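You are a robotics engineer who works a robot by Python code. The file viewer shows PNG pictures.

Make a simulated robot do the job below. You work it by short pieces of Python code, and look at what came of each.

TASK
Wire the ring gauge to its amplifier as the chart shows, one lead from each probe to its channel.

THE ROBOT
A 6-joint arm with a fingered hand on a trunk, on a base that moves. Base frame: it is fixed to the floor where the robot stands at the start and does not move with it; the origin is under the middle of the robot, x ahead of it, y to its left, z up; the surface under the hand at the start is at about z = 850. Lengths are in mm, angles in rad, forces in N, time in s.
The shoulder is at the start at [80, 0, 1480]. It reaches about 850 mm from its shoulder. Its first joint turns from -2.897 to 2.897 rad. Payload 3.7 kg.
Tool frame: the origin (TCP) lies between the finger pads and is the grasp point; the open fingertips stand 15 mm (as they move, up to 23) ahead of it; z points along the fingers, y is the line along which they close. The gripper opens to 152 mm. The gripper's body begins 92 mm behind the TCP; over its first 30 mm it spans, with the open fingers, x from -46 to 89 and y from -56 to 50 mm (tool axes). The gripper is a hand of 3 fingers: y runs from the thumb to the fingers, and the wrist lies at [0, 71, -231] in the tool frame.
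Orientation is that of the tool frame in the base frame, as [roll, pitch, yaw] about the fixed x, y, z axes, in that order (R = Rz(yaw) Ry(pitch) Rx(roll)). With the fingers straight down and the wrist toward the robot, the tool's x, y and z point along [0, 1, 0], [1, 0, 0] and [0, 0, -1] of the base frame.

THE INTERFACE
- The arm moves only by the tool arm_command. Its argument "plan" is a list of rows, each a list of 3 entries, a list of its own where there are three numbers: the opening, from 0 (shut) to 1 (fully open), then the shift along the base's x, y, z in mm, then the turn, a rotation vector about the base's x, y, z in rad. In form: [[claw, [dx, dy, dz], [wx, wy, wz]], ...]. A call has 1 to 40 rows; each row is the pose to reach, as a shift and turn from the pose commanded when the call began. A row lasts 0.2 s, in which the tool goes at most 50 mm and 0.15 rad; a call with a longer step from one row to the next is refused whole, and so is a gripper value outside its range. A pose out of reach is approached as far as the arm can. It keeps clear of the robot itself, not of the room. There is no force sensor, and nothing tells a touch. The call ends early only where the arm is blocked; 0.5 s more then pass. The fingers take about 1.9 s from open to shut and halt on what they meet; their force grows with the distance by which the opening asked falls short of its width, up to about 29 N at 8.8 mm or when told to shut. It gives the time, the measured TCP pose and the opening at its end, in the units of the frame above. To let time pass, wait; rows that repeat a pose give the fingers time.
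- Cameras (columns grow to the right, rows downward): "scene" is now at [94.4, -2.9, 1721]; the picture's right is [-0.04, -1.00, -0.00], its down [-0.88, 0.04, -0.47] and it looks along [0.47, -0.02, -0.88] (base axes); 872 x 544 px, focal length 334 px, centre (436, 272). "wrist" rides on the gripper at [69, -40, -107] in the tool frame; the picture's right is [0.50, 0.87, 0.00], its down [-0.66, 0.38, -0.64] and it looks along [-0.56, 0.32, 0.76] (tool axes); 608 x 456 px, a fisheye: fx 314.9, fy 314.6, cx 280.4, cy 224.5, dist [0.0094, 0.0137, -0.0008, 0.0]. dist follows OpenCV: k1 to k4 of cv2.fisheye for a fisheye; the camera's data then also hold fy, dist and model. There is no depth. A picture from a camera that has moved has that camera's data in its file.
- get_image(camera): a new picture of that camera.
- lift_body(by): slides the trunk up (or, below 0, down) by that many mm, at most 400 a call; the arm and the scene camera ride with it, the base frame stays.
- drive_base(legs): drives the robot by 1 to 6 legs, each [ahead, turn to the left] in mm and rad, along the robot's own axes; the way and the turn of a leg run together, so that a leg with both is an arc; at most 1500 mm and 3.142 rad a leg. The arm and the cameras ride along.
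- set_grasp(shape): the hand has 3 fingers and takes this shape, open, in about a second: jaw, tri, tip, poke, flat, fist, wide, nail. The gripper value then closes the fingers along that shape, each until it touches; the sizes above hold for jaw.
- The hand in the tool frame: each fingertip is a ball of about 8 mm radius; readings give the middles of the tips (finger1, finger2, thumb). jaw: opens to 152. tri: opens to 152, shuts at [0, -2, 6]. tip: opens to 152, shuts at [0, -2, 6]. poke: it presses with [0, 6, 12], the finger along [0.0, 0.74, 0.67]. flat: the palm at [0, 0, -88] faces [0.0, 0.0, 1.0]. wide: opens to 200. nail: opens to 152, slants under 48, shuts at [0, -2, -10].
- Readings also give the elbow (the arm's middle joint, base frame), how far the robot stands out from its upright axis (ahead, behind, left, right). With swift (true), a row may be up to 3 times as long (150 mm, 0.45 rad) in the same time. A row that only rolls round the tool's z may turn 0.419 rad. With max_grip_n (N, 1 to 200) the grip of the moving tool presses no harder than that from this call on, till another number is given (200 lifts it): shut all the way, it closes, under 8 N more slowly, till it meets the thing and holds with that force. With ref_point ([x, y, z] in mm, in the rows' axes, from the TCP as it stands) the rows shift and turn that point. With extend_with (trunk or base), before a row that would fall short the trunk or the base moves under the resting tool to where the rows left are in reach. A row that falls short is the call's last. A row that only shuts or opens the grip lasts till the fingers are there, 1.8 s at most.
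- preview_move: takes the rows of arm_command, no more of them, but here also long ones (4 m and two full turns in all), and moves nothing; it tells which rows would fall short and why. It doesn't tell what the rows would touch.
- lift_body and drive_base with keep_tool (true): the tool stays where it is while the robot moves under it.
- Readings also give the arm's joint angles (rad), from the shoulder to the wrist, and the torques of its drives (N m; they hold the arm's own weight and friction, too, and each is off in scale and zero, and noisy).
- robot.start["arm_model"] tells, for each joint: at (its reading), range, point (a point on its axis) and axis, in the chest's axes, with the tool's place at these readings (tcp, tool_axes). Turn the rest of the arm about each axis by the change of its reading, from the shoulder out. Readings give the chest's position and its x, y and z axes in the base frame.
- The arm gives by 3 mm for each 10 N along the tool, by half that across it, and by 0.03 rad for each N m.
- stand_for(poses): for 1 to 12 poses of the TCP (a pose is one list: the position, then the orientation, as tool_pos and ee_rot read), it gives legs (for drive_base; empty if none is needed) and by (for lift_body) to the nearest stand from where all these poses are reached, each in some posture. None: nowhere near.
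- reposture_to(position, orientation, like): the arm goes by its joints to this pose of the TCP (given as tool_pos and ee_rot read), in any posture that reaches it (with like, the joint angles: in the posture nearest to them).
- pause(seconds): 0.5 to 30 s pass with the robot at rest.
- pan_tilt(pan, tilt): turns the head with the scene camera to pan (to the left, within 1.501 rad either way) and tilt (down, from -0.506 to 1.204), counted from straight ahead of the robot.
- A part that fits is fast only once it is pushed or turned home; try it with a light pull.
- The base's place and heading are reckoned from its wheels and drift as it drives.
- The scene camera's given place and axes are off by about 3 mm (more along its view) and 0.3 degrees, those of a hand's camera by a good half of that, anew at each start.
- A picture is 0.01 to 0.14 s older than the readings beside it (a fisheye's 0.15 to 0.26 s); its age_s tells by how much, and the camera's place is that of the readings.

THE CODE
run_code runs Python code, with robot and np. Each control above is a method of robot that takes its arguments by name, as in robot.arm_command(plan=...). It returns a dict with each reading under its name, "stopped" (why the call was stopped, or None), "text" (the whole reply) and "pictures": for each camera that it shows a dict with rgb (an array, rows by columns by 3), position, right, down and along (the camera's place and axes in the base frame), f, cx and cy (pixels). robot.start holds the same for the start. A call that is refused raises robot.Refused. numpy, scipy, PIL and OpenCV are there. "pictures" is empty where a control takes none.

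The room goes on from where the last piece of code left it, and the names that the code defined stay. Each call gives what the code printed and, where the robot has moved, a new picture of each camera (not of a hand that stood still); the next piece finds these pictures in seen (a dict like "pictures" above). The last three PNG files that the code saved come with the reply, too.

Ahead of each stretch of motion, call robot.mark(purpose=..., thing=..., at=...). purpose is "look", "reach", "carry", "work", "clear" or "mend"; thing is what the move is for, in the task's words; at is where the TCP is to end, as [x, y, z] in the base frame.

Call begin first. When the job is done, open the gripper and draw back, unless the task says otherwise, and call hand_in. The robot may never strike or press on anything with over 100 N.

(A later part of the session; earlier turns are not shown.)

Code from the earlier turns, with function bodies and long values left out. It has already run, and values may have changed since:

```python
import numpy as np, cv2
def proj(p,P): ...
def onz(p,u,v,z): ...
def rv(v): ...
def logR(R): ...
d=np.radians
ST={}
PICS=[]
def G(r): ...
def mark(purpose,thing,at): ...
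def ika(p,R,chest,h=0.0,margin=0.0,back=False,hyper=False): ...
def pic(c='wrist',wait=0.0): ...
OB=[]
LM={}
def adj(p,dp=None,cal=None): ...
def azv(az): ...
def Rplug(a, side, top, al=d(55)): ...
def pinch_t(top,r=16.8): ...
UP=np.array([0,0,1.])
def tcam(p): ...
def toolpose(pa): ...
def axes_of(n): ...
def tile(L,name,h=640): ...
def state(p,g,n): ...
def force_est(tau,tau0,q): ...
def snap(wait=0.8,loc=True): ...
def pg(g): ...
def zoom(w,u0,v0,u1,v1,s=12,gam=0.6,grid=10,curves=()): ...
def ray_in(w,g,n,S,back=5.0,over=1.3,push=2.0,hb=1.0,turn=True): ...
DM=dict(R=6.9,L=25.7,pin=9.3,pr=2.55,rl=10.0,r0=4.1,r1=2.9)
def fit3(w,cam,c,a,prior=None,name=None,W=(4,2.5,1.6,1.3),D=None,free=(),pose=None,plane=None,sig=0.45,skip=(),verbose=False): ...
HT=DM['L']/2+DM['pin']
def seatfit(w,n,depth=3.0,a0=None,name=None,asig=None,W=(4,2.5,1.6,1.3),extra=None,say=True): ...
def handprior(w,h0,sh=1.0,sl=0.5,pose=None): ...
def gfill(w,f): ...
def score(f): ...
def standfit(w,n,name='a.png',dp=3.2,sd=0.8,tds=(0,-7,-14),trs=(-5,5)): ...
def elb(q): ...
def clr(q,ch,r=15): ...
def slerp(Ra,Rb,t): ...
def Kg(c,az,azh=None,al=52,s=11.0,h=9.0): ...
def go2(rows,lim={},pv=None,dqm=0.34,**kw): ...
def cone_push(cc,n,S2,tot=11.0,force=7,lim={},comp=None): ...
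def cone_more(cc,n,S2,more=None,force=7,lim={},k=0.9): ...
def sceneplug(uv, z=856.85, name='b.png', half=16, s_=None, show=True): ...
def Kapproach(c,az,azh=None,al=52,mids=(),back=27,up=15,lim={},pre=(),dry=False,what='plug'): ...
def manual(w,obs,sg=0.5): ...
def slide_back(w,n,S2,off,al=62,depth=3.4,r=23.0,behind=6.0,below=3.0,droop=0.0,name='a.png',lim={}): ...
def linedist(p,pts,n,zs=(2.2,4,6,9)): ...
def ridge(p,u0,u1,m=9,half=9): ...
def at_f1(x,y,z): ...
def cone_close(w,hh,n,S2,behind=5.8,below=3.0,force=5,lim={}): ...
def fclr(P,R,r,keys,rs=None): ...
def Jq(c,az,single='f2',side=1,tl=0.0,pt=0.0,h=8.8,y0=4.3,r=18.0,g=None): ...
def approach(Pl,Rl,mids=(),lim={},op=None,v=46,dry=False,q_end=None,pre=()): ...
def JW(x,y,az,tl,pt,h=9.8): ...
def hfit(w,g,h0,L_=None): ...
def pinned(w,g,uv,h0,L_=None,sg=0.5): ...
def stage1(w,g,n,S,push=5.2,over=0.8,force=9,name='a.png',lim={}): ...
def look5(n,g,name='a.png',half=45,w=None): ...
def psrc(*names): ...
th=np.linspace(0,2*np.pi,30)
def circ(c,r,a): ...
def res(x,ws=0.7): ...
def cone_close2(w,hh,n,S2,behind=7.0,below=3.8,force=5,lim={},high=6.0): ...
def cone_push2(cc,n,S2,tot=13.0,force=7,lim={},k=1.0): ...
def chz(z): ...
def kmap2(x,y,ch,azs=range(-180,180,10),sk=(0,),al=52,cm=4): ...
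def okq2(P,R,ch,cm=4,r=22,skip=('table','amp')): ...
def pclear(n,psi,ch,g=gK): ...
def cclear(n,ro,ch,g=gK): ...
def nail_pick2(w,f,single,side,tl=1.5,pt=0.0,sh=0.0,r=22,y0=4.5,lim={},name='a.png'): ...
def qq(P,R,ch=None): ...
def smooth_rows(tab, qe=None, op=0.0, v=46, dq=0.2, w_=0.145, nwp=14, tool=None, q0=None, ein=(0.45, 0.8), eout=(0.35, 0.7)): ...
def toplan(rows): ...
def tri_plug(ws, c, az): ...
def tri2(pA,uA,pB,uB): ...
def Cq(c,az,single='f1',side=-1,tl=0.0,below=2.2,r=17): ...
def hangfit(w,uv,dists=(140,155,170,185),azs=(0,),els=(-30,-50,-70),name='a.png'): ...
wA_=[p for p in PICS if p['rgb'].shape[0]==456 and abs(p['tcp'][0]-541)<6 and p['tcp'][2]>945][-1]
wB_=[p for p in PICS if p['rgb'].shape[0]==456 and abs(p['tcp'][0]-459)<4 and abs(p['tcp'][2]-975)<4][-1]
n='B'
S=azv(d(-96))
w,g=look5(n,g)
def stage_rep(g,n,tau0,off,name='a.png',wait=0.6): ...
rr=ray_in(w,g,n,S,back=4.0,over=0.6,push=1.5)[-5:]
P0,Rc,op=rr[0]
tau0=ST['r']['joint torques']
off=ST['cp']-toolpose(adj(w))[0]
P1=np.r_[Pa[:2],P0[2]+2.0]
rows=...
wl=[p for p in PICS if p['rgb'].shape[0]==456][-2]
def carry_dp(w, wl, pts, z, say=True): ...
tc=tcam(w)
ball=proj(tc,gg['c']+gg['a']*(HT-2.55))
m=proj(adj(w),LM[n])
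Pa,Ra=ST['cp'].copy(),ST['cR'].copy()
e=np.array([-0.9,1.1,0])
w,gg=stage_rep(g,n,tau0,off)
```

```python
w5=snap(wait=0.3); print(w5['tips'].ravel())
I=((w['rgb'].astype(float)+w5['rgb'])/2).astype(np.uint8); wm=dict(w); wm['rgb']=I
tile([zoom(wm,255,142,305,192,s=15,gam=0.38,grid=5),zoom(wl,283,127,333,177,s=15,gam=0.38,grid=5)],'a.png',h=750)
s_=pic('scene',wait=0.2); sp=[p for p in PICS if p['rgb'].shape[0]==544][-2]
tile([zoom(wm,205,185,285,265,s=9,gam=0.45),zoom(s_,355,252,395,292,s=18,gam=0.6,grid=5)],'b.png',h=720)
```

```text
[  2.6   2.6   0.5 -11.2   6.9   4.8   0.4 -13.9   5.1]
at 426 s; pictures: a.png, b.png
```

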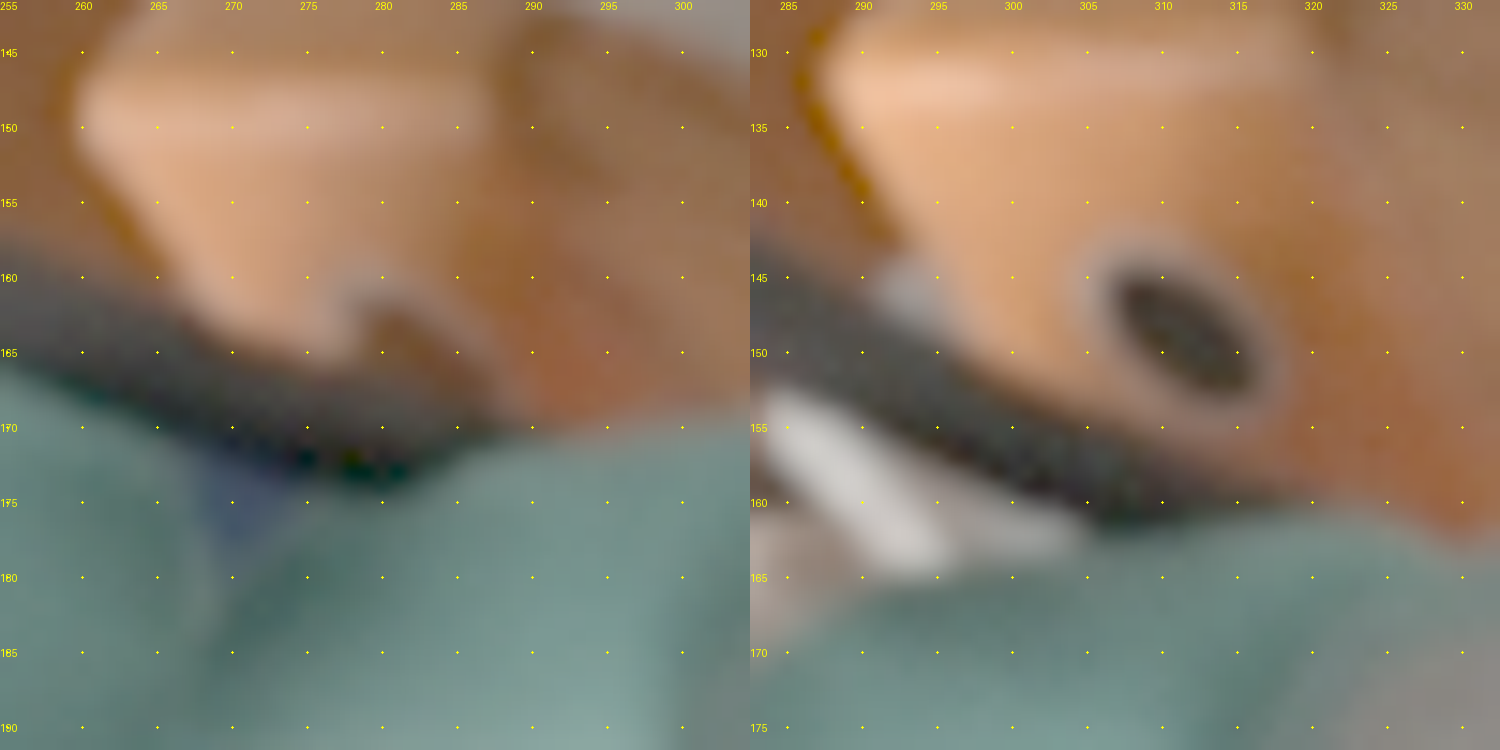

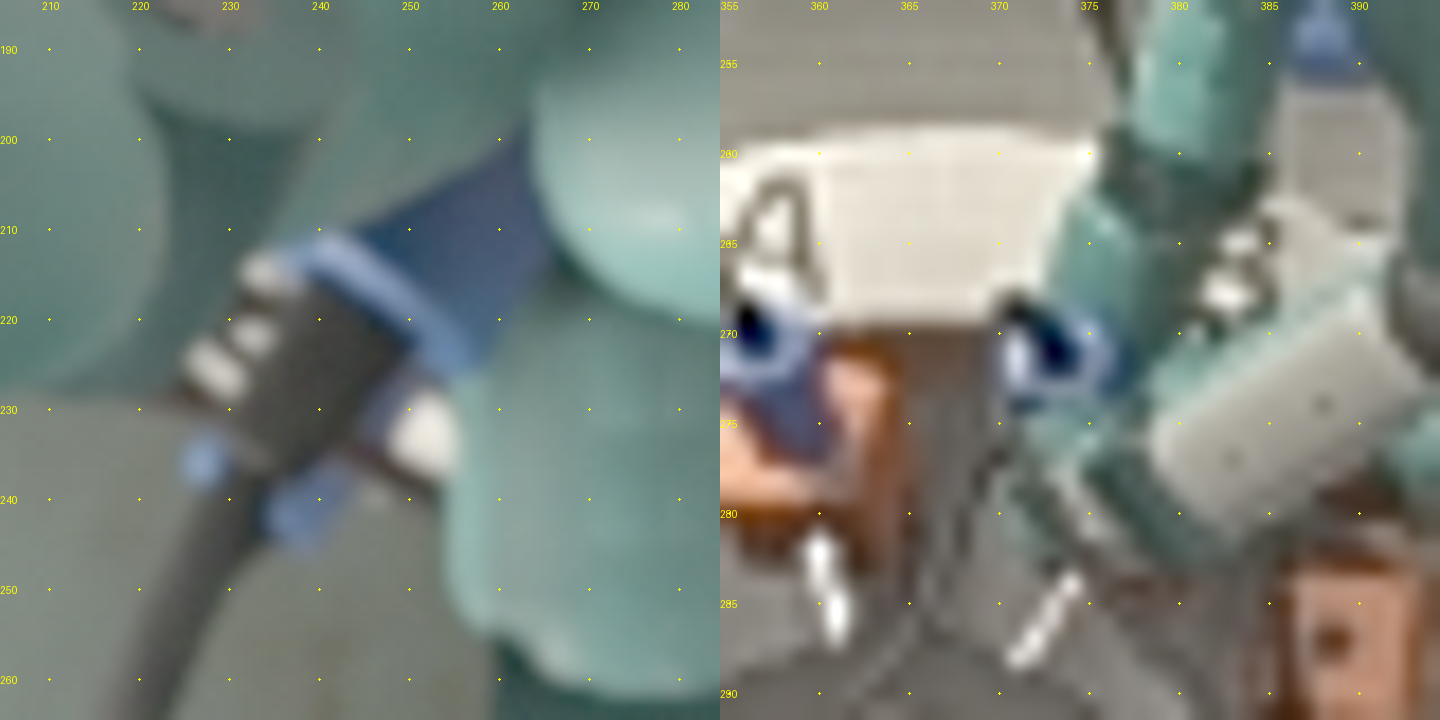

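```python
manual(w,{'B':(283.0,165.7)},sg=0.6); gg=gfill(w,fit3(w,tcam(w),gg['c'],gg['a'],prior=handprior(w,4.5,1.5,0.6),W=(2,1.4),skip=('pin','ball'))); pg(gg); state(w,gg,n)
ur=proj(tcam(w),gg['c']-gg['a']*DM['L']/2); print('rear px',ur)
dvs=proj(s_,LM['C'])-np.array([388.4,286.8]); print(dvs)
for us in ((373.3,271.0),(373.6,271.3),(373.0,270.7)):
    X,e=tri2(adj(w),ur,s_,np.array(us)+dvs); print(X-LM[n],'depth',DM['L']+DM['pin']-np.linalg.norm(X-LM[n]),e)
hh=standfit(w,n,'a.png',dp=2.0,sd=1.5); print('A rear in scene',proj(s_,LM['A']+UP*DM['L'])-dvs)
```

```text
loc ['B'] [ 0.02 -0.3  -0.99] [-1.  -0.3  0.1] res [0.22]
c [-6.99 -4.23  9.32] a [0.56 0.33 0.76] tip [ 5.55  3.11 26.37] rms 0.49 28 alpha 49.5 fing [  0.9   -1.11  14.64  -2.15 -11.75   4.39  -2.24  12.06   3.93]
tip: depth 2.19  right -1.37  down/near 3.99 | tilt -3.3 3.9 deg | cmd-tool [ 2.16 -0.02 -0.3 ]
rear px [245.66 220.03]
[0.17 0.74]
[-2.4   1.03 32.45] depth 2.6979593409860314 0.08478776394671941
[-2.32  0.85 32.5 ] depth 2.6584082331932706 0.8895442395137009
[-2.49  1.21 32.4 ] depth 2.736138845551878 1.0588763845259654
B: tip depth 3.1 right 0.0 down -0.1; tilt right 0.1 down -2.1; rms 0.45 n 22 [0.8 1.9]
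cmd-tool [ 2.16 -0.02 -0.3 ] rear off [-0.02  1.25] fingers from rear (in,right,down) [ 13.55  14.3    4.02   9.21   3.17  13.22  10.86   5.27 -10.45]
A rear in scene [356.41 270.06]
at 426 s; pictures: a.png
```

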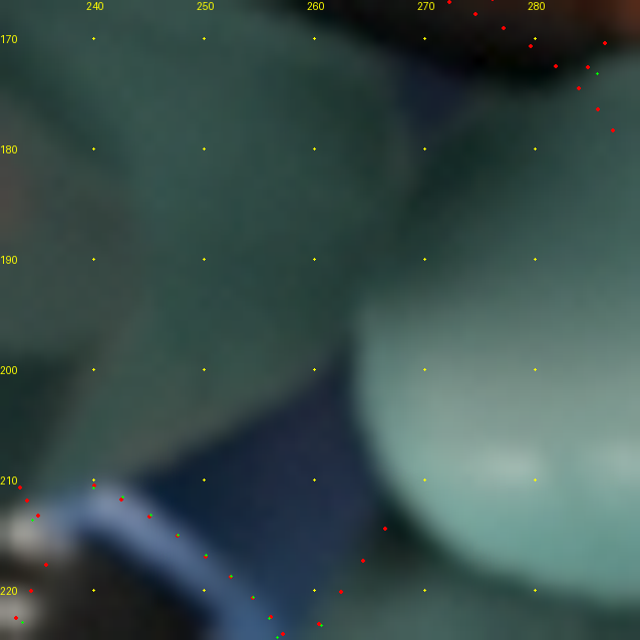

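```python
Pa,Ra=ST['cp'].copy(),ST['cR'].copy(); e=np.array([1.0,-0.9,0])
go2([(Pa+e-UP*0.8,Ra,op),(Pa+e-UP*2.2,Ra,op)],{'amp':-9,'ring':-7,'plugs':0},pv=False,max_grip_n=9); w,gg=stage_rep(g,n,tau0,off)
def rear_depth(w,gg,n,holepx=None):
    ur=proj(tcam(w),gg['c']-gg['a']*DM['L']/2); print('rear px',ur,'hole px',proj(adj(w),LM[n]))
rear_depth(w,gg,n); s_=pic('scene',wait=0.2); tile([zoom(w,255,142,305,192,s=14,gam=0.38,grid=5),zoom(s_,355,252,395,292,s=18,gam=0.6,grid=5)],'b.png',h=700)
```

```text
rows 2 q end [ 0.19  0.12  1.64  1.06 -1.2   2.71] q5 -1.20..-1.20 q6 2.71..2.71 elbow 0.51 {'amp': (27, 34, 0), 'gauge': (22, 18, 1), 'ring': (-2, 18, 1), 'plugs': (13, 34, 1)}
lm [] force [1.63 0.81 0.78] lag [2.03 0.61 0.01] tips [  6.5   4.1   4.6 -11.2   6.9   4.8  -0.2 -14.4   5.6]
c [-8.74 -5.97  8.42] a [0.64 0.32 0.7 ] tip [ 5.51  1.26 24.11] rms 0.57 29 alpha 44.5 fing [ 10.27  -1.5   15.51   0.06 -12.39   5.6    0.74  11.55   4.24]
slip -4.2
tip: depth 1.26  right -0.75  down/near 1.02 | tilt 2.0 2.2 deg | cmd-tool [ 1.79 -1.34 -1.26]
rear px [239.69 222.81] hole px [283.95 169.21]
at 427 s; pictures: scene, wrist, a.png, b.png
```

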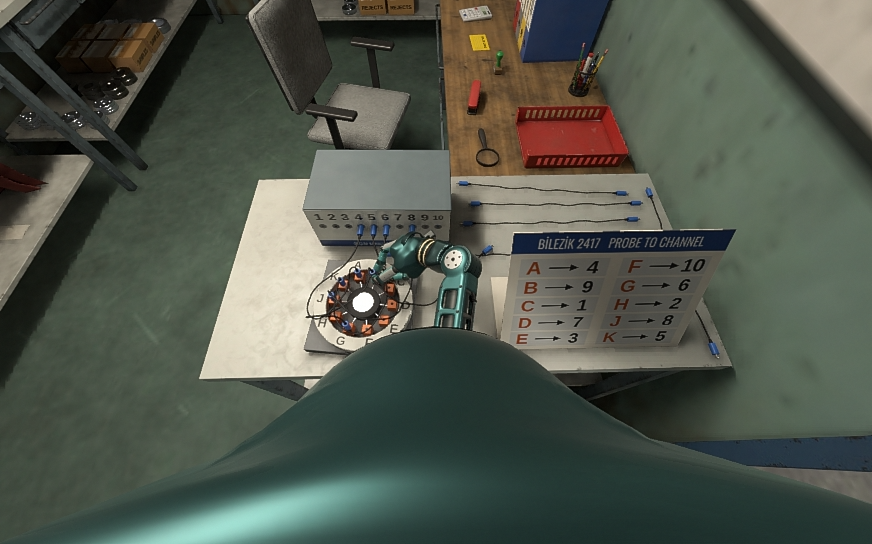

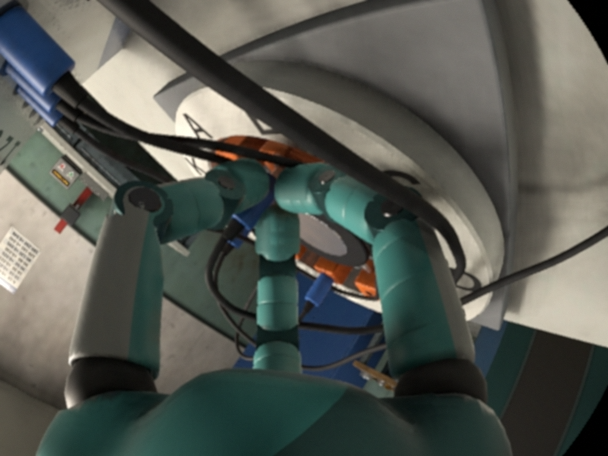

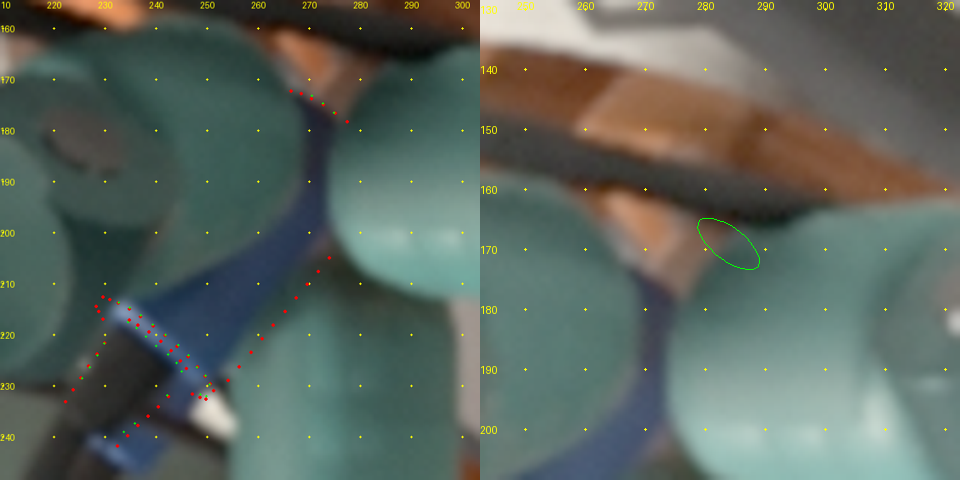

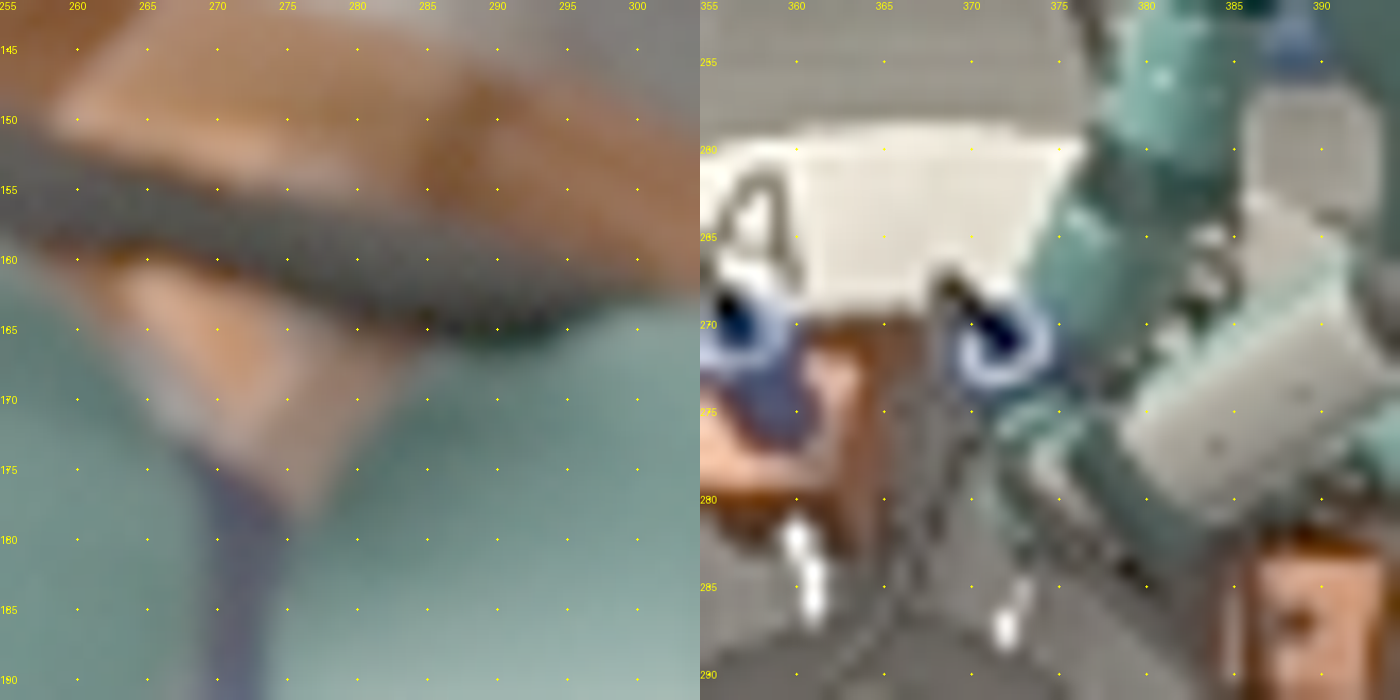

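```python
manual(w,{'B':(281.7,166.6)},sg=0.7); ur=proj(tcam(w),gg['c']-gg['a']*DM['L']/2)
dvs=proj(s_,LM['C'])-np.array([388.4,286.8])
X,e=tri2(adj(w),ur,s_,np.array((371.7,270.7))+dvs); print(X-LM[n],'depth',DM['L']+DM['pin']-np.linalg.norm(X-LM[n]),e)
hh=standfit(w,n,'a.png',dp=2.7,sd=1.5); tp,tR=toolpose(adj(w)); print(np.round(w['tips']@tR.T+tp-LM[n],1),hh['a'])
zoom(w,190,130,400,380,s=4,gam=0.5,grid=20).save('b.png')
print(robot.arm_command.__doc__)
```

```text
loc ['B'] [-1.31 -0.21  0.11] [0.  0.5 1. ] res [0.33]
[-2.38  4.38 33.39] depth 1.4913045751115206 0.5721110889644864
B: tip depth 2.2 right 0.7 down -0.3; tilt right 14.6 down -6.5; rms 0.52 n 26 [2.3 6. ]
cmd-tool [ 3.23 -1.07 -1.4 ] rear off [-8.2   3.68] fingers from rear (in,right,down) [ 20.01  22.55   1.45   9.82  11.2   10.85  11.37  12.42 -13.06]
[[ -5.1 -14.4  11.6]
 [-14.5  -3.   21.8]
 [  9.4  -4.2  20.3]] [ 0.11 -0.25 -0.96]
None
at 427 s; pictures: a.png, b.png
```

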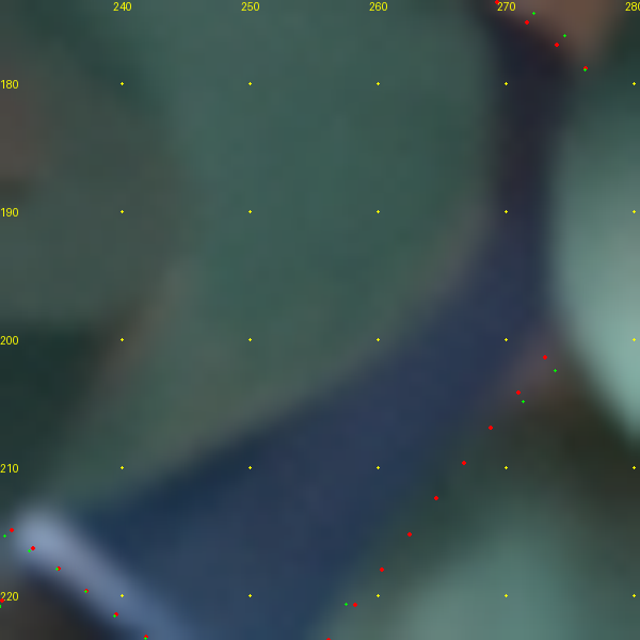

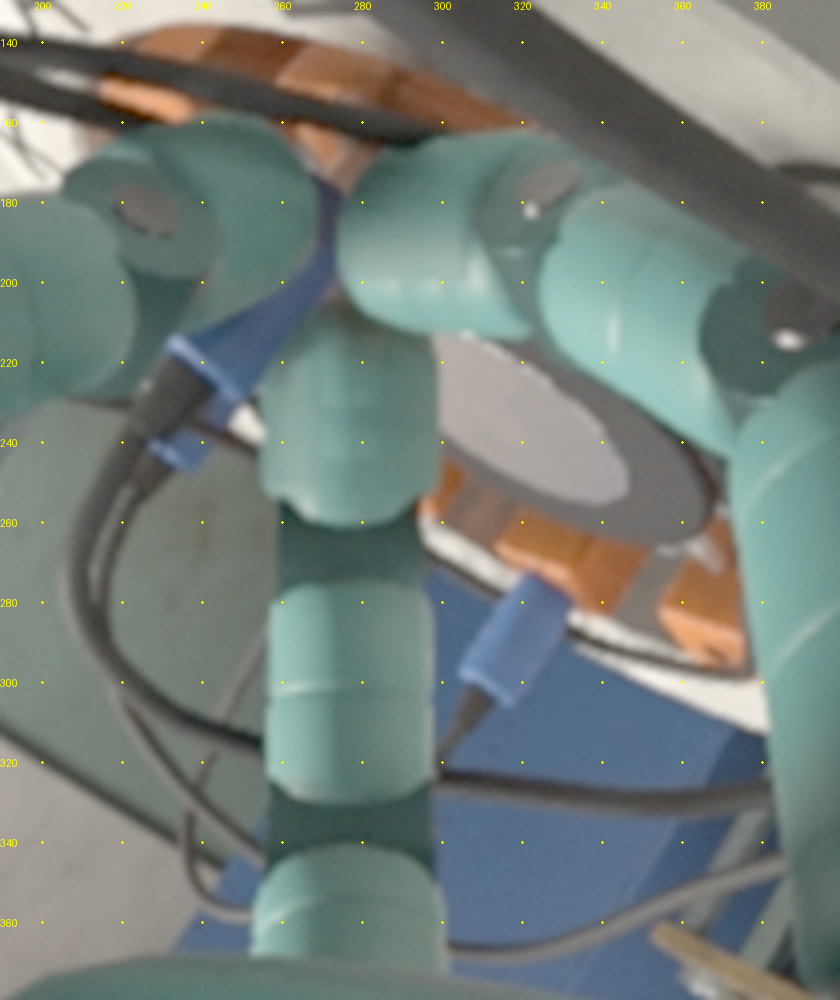

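```python
print(ST['r']['text']); print([k for k in ST['r']]); print(ST['cg'],G(14),G(8),G(22))
print(robot.start['text'][:3000])
```

```text
clock: 426.8
tool_pos: [542.1, 189.7, 916.6]
ee_rot: [-2.774, 0.68, -1.053]
finger_gap: 12.2
shape: jaw
fingertips: [[6.5, 4.1, 4.6], [-11.2, 6.9, 4.8], [-0.2, -14.4, 5.6]]
joint angles: [0.188, 0.106, 0.0, 1.66, 1.058, -1.194, 2.712]
joint torques: [0.72, 9.34, -0.66, 4.79, 0.36, 0.4, 0.01]
elbow: [215.0, 69.5, 1048.7]
joints allow a turn about the tool's z of: [0.175, -1.396]
trunk travel left (down, up): [-742.0, 98.0]
robot x, y, heading: [65.1, 84.0, -0.024]
stands out: [565.0, 268.0, 304.0, 304.0]
chest position: [63.3, 84.4, 1383.3]
chest axes: [[0.9997, -0.0235, 0.0001], [0.0235, 0.9997, 0.0], [-0.0001, 0.0, 1.0]]
head pan, tilt: [-0.042, 1.079]
['stopped', 'text', 'clock', 'tool_pos', 'ee_rot', 'finger_gap', 'shape', 'fingertips', 'joint angles', 'joint torques', 'elbow', "joints allow a turn about the tool's z of", 'trunk travel left (down, up)', 'robot x, y, heading', 'stands out', 'chest position', 'chest axes', 'head pan, tilt', 'pictures']
0.07894736842105263 0.07894736842105263 0.0 0.18421052631578946
clock: 0.0
tool_pos: [448.8, -399.8, 1135.9]
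ee_rot: [-3.141, -0.001, 1.572]
finger_gap: 151.8
shape: jaw
fingertips: [[72.9, 42.1, 6.4], [-72.8, 41.6, 6.5], [-0.5, -83.8, 6.5]]
joint angles: [0.737, 1.365, 0.0, 0.04, -0.478, -1.923, -0.784]
joint torques: [0.5, 21.26, -0.7, 4.71, -0.55, -0.26, 0.05]
elbow: [333.3, -228.8, 1443.0]
trunk travel left (down, up): [-840.0, 0.0]
robot x, y, heading: [-1.5, -0.7, -0.003]
stands out: [582.0, 268.0, 304.0, 484.0]
chest position: [-0.6, -0.9, 1480.3]
chest axes: [[1.0, 0.0, 0.0001], [0.0, 1.0, 0.0001], [-0.0001, -0.0001, 1.0]]
head pan, tilt: [-0.042, 1.079]
at 427 s; pictures: none, as the robot has not moved
```

```python
def circ3(c,R,z,m=200): t=np.linspace(0,2*np.pi,m); return np.c_[c[0]+R*np.cos(t),c[1]+R*np.sin(t),np.full(m,z)]
ims=[]
for p,box in ((wB_,(145,5,295,155)),(wA_,(235,130,385,280))):
    ims.append(zoom(p,*box,s=5,gam=0.45,curves=[(proj(adj(p),circ3((481.1,233.5),R_,z_)),col) for R_,z_,col in ((25.4,891.7,(0,255,0)),(40,891.7,(255,0,0)))]))
tile(ims,'a.png',h=750)
for az in (-10,10,20,30,45,60):
    c=np.r_[np.array([481.1,233.5])-azv(d(az))[:2]*36,898.5]; P,R=Kg(c,az,None,50,4.5,7.0)
    print(az,[(np.round(q,2),round(elb(q),2),clr(q,ST['chest'],19)) for q in ika(P,R,ST['chest'],ST['h'],margin=0.03) if abs(q[3])<2.2 and q[2]>0.2])
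```

```text
-10 [(array([-0.78, -0.34,  2.18,  0.03, -1.1 ,  1.71]), np.float64(0.08), {'gauge': (21, 22), 'ring': (-3, 22), 'plugs': (-6, 23)})]
10 [(array([-0.37, -0.39,  2.22,  0.52, -1.29,  0.95]), np.float64(0.01), {'gauge': (21, 22), 'ring': (-3, 22), 'plugs': (-1, 23)})]
20 [(array([-0.17, -0.36,  2.19,  0.67, -1.51,  0.65]), np.float64(0.03), {'gauge': (21, 22), 'ring': (-3, 22), 'plugs': (10, 23)})]
30 [(array([-0.02, -0.29,  2.15,  0.75, -1.73,  0.42]), np.float64(0.09), {'gauge': (21, 22), 'ring': (-3, 22), 'plugs': (22, 23)})]
45 []
60 []
at 427 s; pictures: a.png
```

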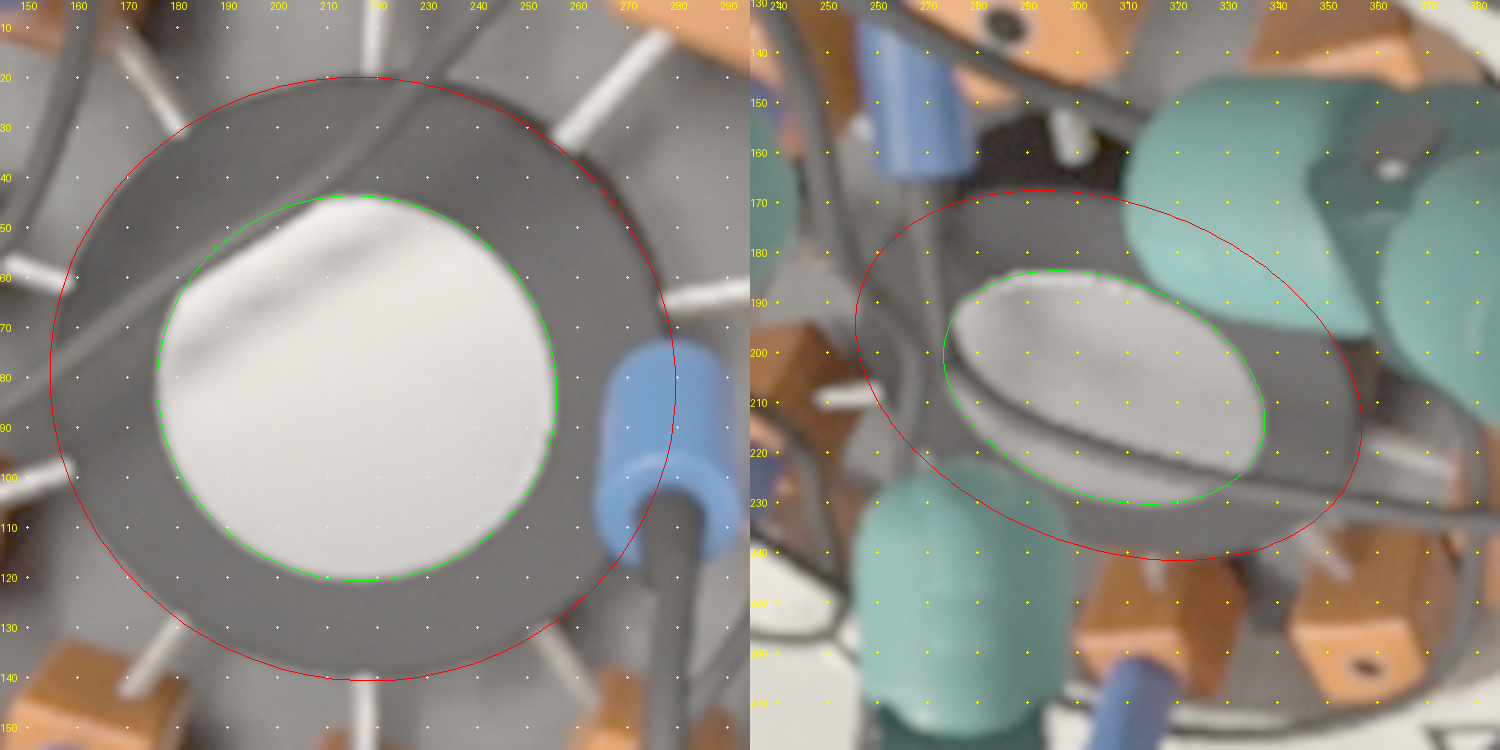

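```python
tp,tR=toolpose(adj(w)); aw=(LM[n]-UP*(-0.8)-X); aw/=np.linalg.norm(aw); cw=X+aw*DM['L']/2
gw=gfill(w,dict(c=tR.T@(cw-tp),a=tR.T@aw)); gw['h']=5.5; print(gw['alpha'],gw['fingers'].ravel())
Pa,Ra=ST['cp'].copy(),ST['cR'].copy(); mark('mend','plug back to the amplifier top for a firmer grip',(715,125,1030))
go2([(Pa-aw*z,Ra,op) for z in (2,5,10,18)],{'amp':-9,'ring':-7,'plugs':0},pv=False); w,gw=look5(n,gw); print(w['tips'].ravel(),ST['r']['finger_gap'])
```

```text
38.9 [ 10.95  -2.93  16.03  -1.32 -12.39   7.02   2.1   11.31   5.69]
rows 4 q end [ 0.18  0.12  1.71  1.03 -1.23  2.77] q5 -1.23..-1.20 q6 2.71..2.77 elbow 0.51 {'amp': (27, 34, 0), 'gauge': (24, 18, 0), 'ring': (0, 18, 0), 'plugs': (14, 34, 0)}
lm []
scores [(12.9, 33), (12.6, 33), (11.9, 34), (11.9, 47), (11.7, 36), (11.7, 32)]
c [-9.86 -6.32 10.57] a [0.74 0.29 0.61] tip [ 6.68  0.09 24.24] rms 0.48 13 alpha 37.6 fing [ 16.04  -3.9   18.83   0.25 -13.15   6.22   1.8   11.7    6.58]
   sd [0.9 4.7]
tip: depth -14.82  right -2.68  down/near 1.65 | tilt 9.0 -1.9 deg | cmd-tool [ 2.64 -1.27 -0.05]
[ 10.4   7.6   5.8 -11.8   7.6   6.8  -0.2 -14.4   5.6] 10.2
at 428 s; pictures: scene, wrist, a.png
```

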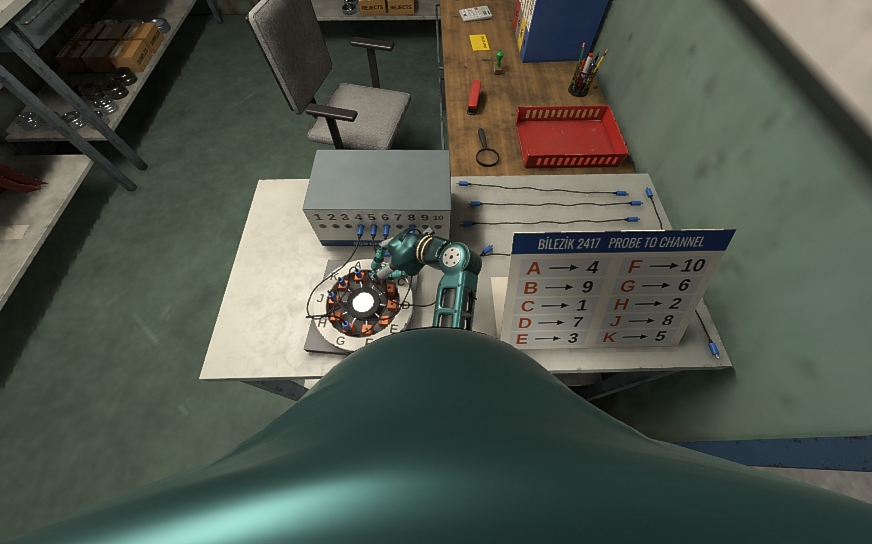

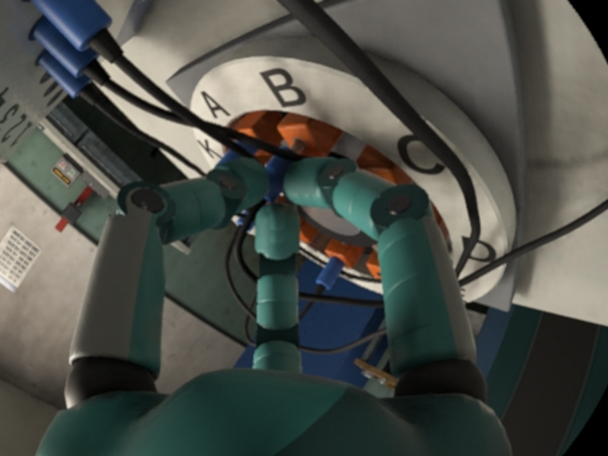

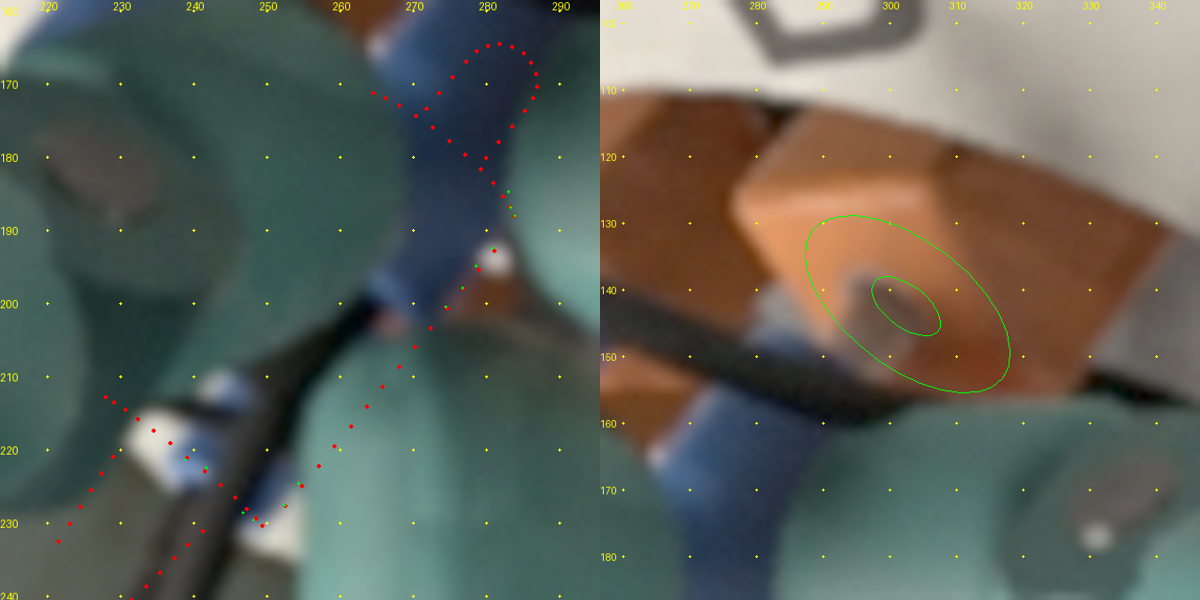

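```python
s_=pic('scene',wait=0.2); print([p.get('dp') for p in PICS[-2:-1]])
# camera fix from the block's corner, as seen when the hole was visible
cw_=onz(adj(wl),287.0,131.0,896.25); print('corner',cw_,proj(adj(w),cw_))
tile([zoom(w,240,112,330,222,s=7,gam=0.42),zoom(s_,355,252,395,292,s=18,gam=0.6,grid=5)],'b.png',h=760)
manual(w,{'B':tuple(proj(adj(w),LM['B'])+np.array([276.3,126.0])-proj(adj(w),cw_))},sg=0.6)
hh=standfit(w,n,'a.png',dp=2.7,sd=1.5); print(hh['a'])
```

```text
[None]
corner [556.16 209.57 896.25] [278.22 125.94]
loc ['B'] [-0.35 -0.41 -0.35] [-0.8  0.1  0.7] res [0.3]
B: tip depth 0.8 right 0.1 down -0.2; tilt right 4.7 down -3.1; rms 0.40 n 21 [1.3 3.1]
cmd-tool [ 3.07 -0.77  0.38] rear off [-2.82  1.65] fingers from rear (in,right,down) [10.9  17.83  6.32 -2.3   2.13 14.86 -2.03  4.92 -9.88]
[ 0.05 -0.08 -1.  ]
at 428 s; pictures: b.png, a.png
```

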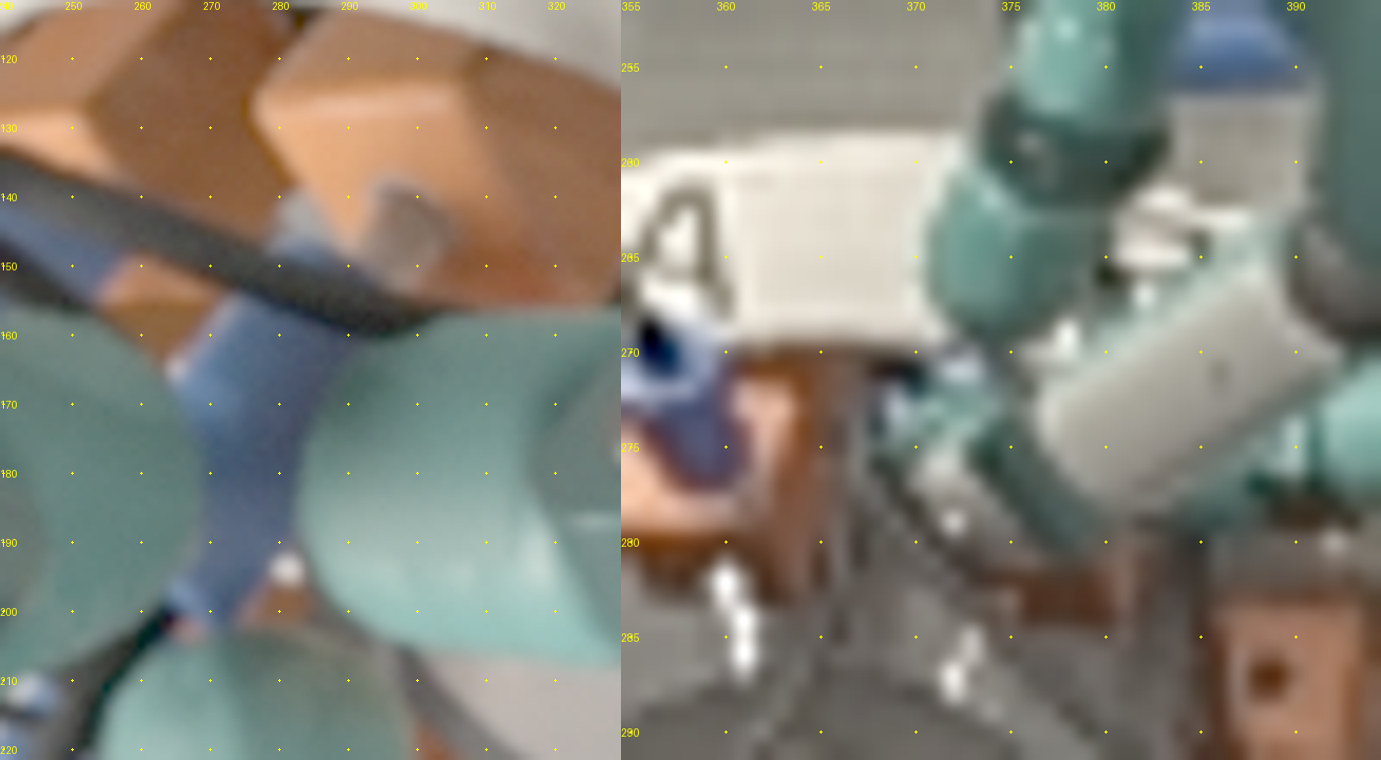

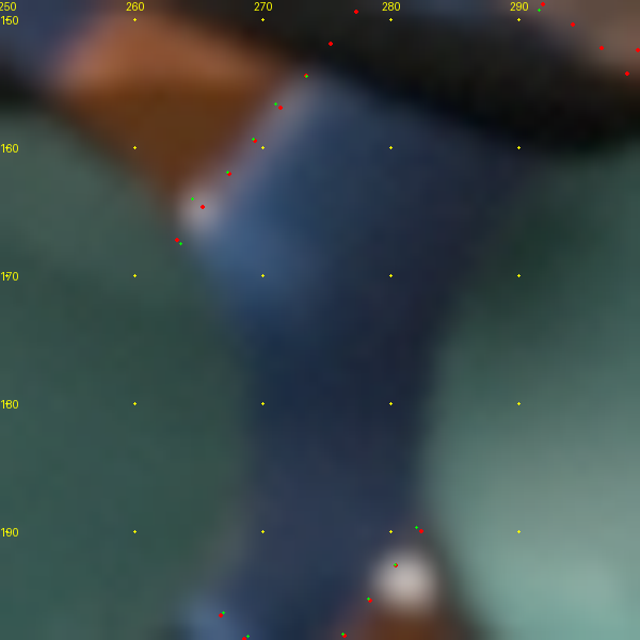

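```python
Pa,Ra=ST['cp'].copy(),ST['cR'].copy(); m_=w['tips'][1:].mean(0); piv=Pa+Ra@m_; A=-UP
al0=np.arcsin(Ra[:,2]@A); ax_=np.cross(Ra[:,2],A); ax_/=np.linalg.norm(ax_); da=d(62)-al0; print(np.degrees(al0))
S2=azv(d(-94)); rows=[]
for k,up_,sd_ in ((0.35,2.2,0.8),(0.75,4.2,3.2),(1.0,5.0,5.6)):
    R1=rv(ax_*da*k)@Ra; rows.append((piv+UP*up_-S2*sd_-R1@m_,R1,op))
mark('work','plug home in probe B',rows[-1][0]); go2(rows,{'amp':-9,'ring':-7,'plugs':0},pv=False); w=snap(wait=0.5); print(w['tips'].ravel())
s_=pic('scene',wait=0.2); tile([zoom(w,230,112,330,232,s=6,gam=0.42),zoom(s_,355,252,395,292,s=18,gam=0.6,grid=5)],'b.png',h=720)
print(proj(adj(w),cw_),proj(adj(w),LM[n])); hh=standfit(w,n,'a.png',dp=1.3,sd=0.6); print(hh['a'])
```

```text
46.683343735000314
rows 3 q end [ 0.03  0.13  1.88  0.68 -1.29  2.93] q5 -1.29..-1.25 q6 2.83..2.93 elbow 0.50 {'amp': (29, 34, 0), 'ring': (20, 17, 0), 'plugs': (29, 34, 0)}
[ 11.7   7.6   6.1 -11.8   7.6   6.8  -0.2 -14.4   5.6]
[274.08 127.66] [298.98 140.89]
B: tip depth 1.1 right 0.7 down -0.4; tilt right 18.8 down -8.3; rms 0.67 n 29 [1.1 2.3]
cmd-tool [1.39 0.57 0.44] rear off [-10.65   4.71] fingers from rear (in,right,down) [  0.08  25.29   0.75  -9.37   5.74   9.76  -9.67   8.47 -14.99]
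[ 0.14 -0.32 -0.94]
at 429 s; pictures: scene, wrist, b.png, a.png
```

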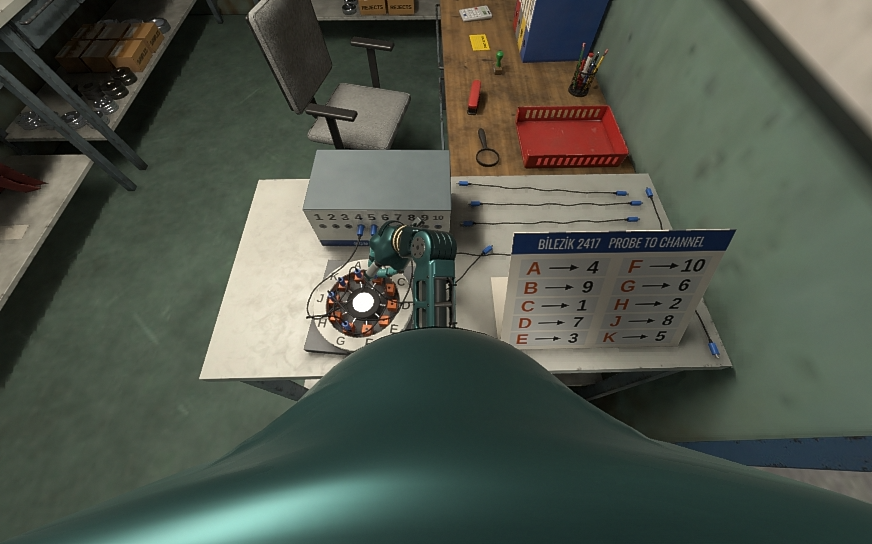

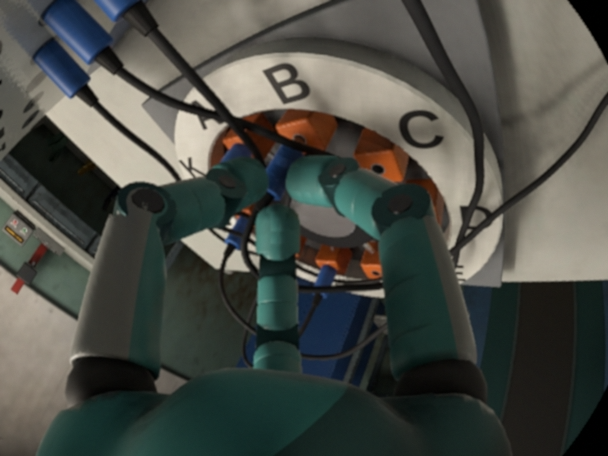

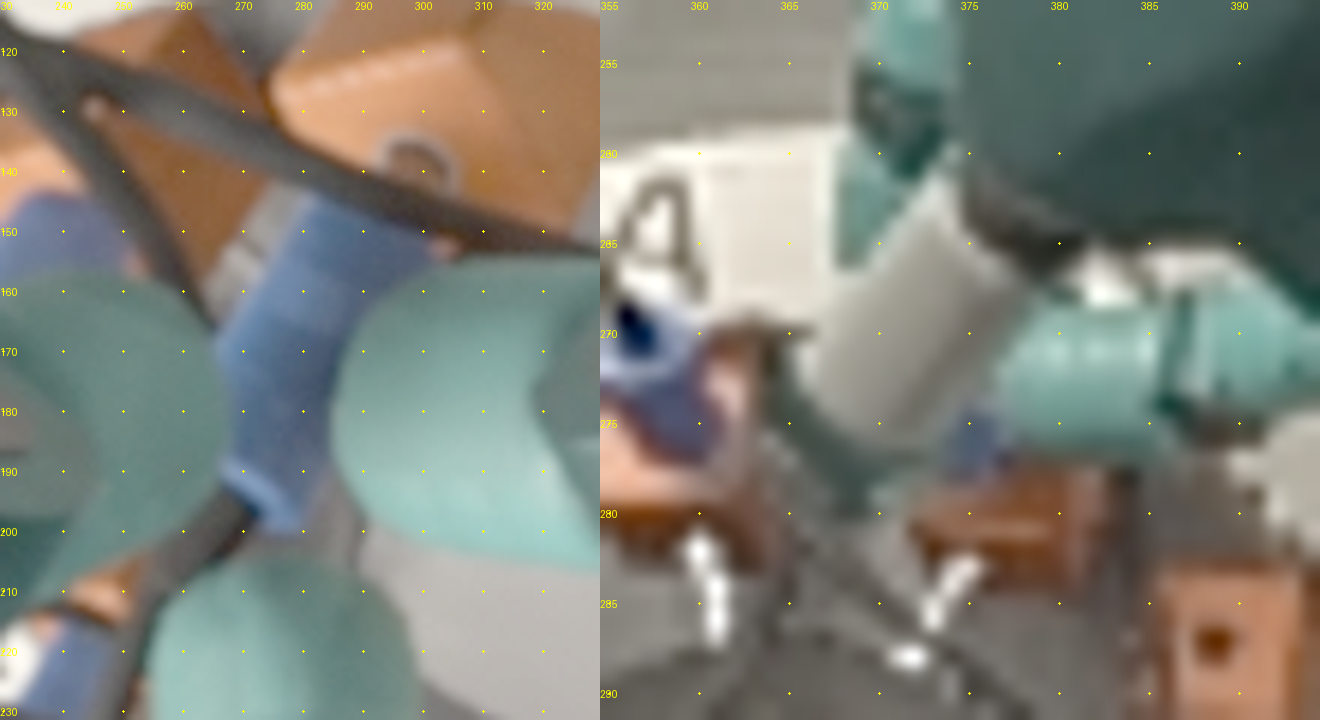

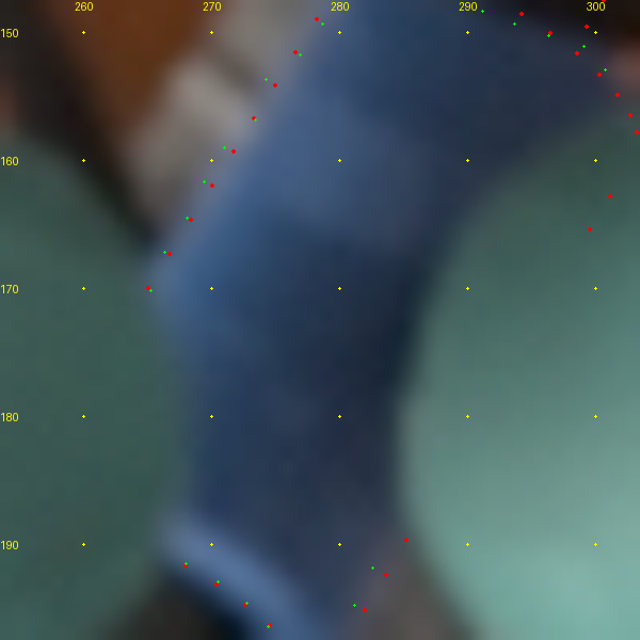

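```python
manual(w,{'B':(298.9,139.7)},sg=0.5); o=[]
for tr_ in (0,8,16,24,32):
    for td in (0,-8,-16):
        ax,ay,nn=axes_of(n); a0=-nn+ay*np.tan(d(td))+ax*np.tan(d(tr_)); o.append(seatfit(w,n,1.4,a0=a0/np.linalg.norm(a0),say=False,W=(4,2.5,1.4),extra=lambda c,a:[((c+a*(HT-2.55)-LM[n])@UP-1.1)/0.5]))
o.sort(key=score,reverse=True)
for x in o[:6]: print(round(score(x),1),np.round(x['tilt'],1),round(x['depth'],1),x['rms'],x['n'])
L_=[]; hh=seatfit(w,n,o[0]['depth'],a0=o[0]['a'],name=L_,W=(2,1.4),extra=lambda c,a:[((c+a*(HT-2.55)-LM[n])@UP-1.1)/0.5]); tile(L_,'a.png',h=600)
tp,tR=toolpose(adj(w)); rear=hh['c']-hh['a']*DM['L']/2; print('rear',rear-LM[n],'fingers',np.round(w['tips']@tR.T+tp-LM[n],1))
dvs=proj(s_,LM['C'])-np.array([388.4,286.8]); print('scene: front',proj(s_,hh['c']+hh['a']*12.85)-dvs,'rear',proj(s_,rear)-dvs)
cv=[(proj(adj(w),np.array([rear-hh['a']*t for t in (0,10,20)])),(0,255,0))]; zoom(w,220,100,340,300,s=5,gam=0.4,curves=cv).save('b.png')
```

```text
loc ['C', 'B'] [ 0.02 -2.29 -0.89] [-1.  -0.8  1.1] res [0.19 0.96]
17.7 [19.2 -8.6] 1.2 0.63 28
17.6 [19.2 -8.6] 1.2 0.59 27
16.7 [19.2 -8.7] 1.3 0.56 24
15.8 [19.2 -8.6] 1.2 0.63 27
15.8 [ 24.5 -11.8] 1.4 0.6 28
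14.7 [ 24.6 -11.7] 1.4 0.6 27
B: tip depth 1.2 right 0.8 down -0.3; tilt right 19.2 down -8.6; rms 0.61 n 28 [0.9 2. ]
rear [-4.95 10.77 31.63] fingers [[ -5.7 -14.5  31.6]
 [-14.7   5.   41.1]
 [ 10.1   2.3  41.4]]
scene: front [374.48 275.4 ] rear [369.22 272.37]
at 429 s; pictures: a.png, b.png
```

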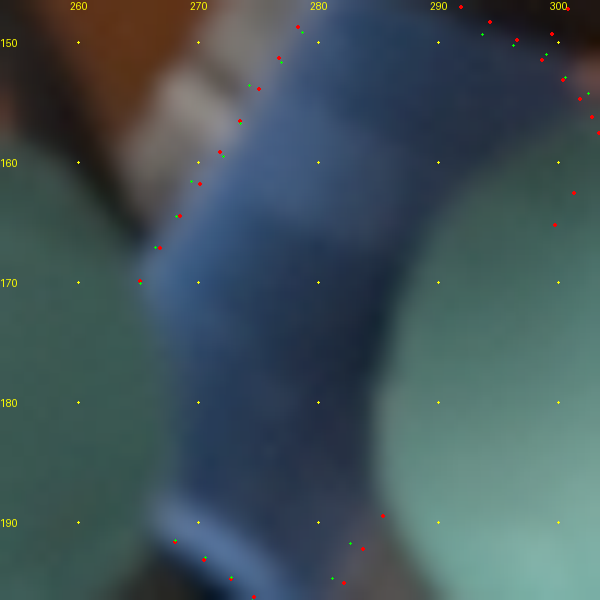

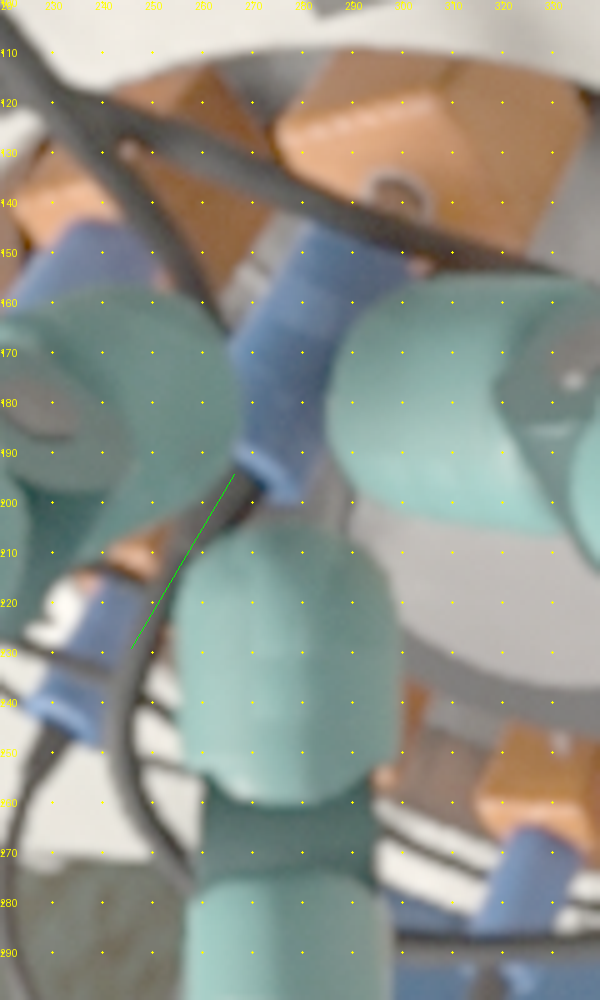

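```python
a=hh['a']; tp,tR=toolpose(adj(w)); off=ST['cp']-tp
def cone_on(rear,a,psi,al,behind,below,r=12.1):
    S_=azv(d(psi)); S_=S_-a*(S_@a); S_/=np.linalg.norm(S_); R=Rplug(a,S_,'f1',d(al)); m=pinch_t('f1',r); m[2]=5.2
    return rear-a*behind-S_*below-R@m,R
for al in (68,75,82):
    for psi in (-90,-75,-60,-45):
        P,R=cone_on(rear,a,psi,al,7.5,4.2)
        print(al,psi,'turn %.0f'%np.degrees(np.linalg.norm(logR(R@tR.T))),[(np.round(q,2),clr(q,ST['chest'],17)) for q in ika(P,R,ST['chest'],ST['h'],margin=0.02) if abs(q[3])<2.2 and q[2]>0.2])
```

```text
68 -90 turn 28 [(array([-0.3 ,  0.09,  2.03,  0.17, -1.28,  2.9 ]), {'plugs': (12, 22)})]
68 -75 turn 35 [(array([-0.24,  0.19,  1.94,  0.38, -1.46,  2.65]), {'plugs': (8, 22)})]
68 -60 turn 46 [(array([-0.21,  0.29,  1.81,  0.51, -1.64,  2.45]), {'plugs': (5, 22)})]
68 -45 turn 60 [(array([-0.22,  0.4 ,  1.65,  0.59, -1.8 ,  2.28]), {'amp': (21, 34), 'plugs': (2, 23)})]
75 -90 turn 35 [(array([-0.39,  0.12,  2.01,  0.01, -1.32,  2.94]), {'plugs': (12, 22)})]
75 -75 turn 40 [(array([-0.33,  0.19,  1.95,  0.22, -1.47,  2.67]), {'plugs': (8, 22)})]
75 -60 turn 51 [(array([-0.29,  0.28,  1.86,  0.37, -1.63,  2.45]), {'plugs': (4, 23)})]
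75 -45 turn 63 [(array([-0.28,  0.36,  1.73,  0.47, -1.78,  2.25]), {'plugs': (1, 23)})]
82 -90 turn 41 [(array([-0.47,  0.15,  1.97, -0.15, -1.37,  2.96]), {'plugs': (12, 22)})]
82 -75 turn 46 [(array([-0.41,  0.2 ,  1.94,  0.07, -1.47,  2.68]), {'plugs': (8, 23)})]
82 -60 turn 56 [(array([-0.37,  0.26,  1.88,  0.23, -1.61,  2.44]), {'plugs': (2, 23)})]
82 -45 turn 68 [(array([-0.34,  0.33,  1.79,  0.35, -1.76,  2.23]), {'plugs': (0, 23)})]
at 429 s; pictures: none, as the robot has not moved
```

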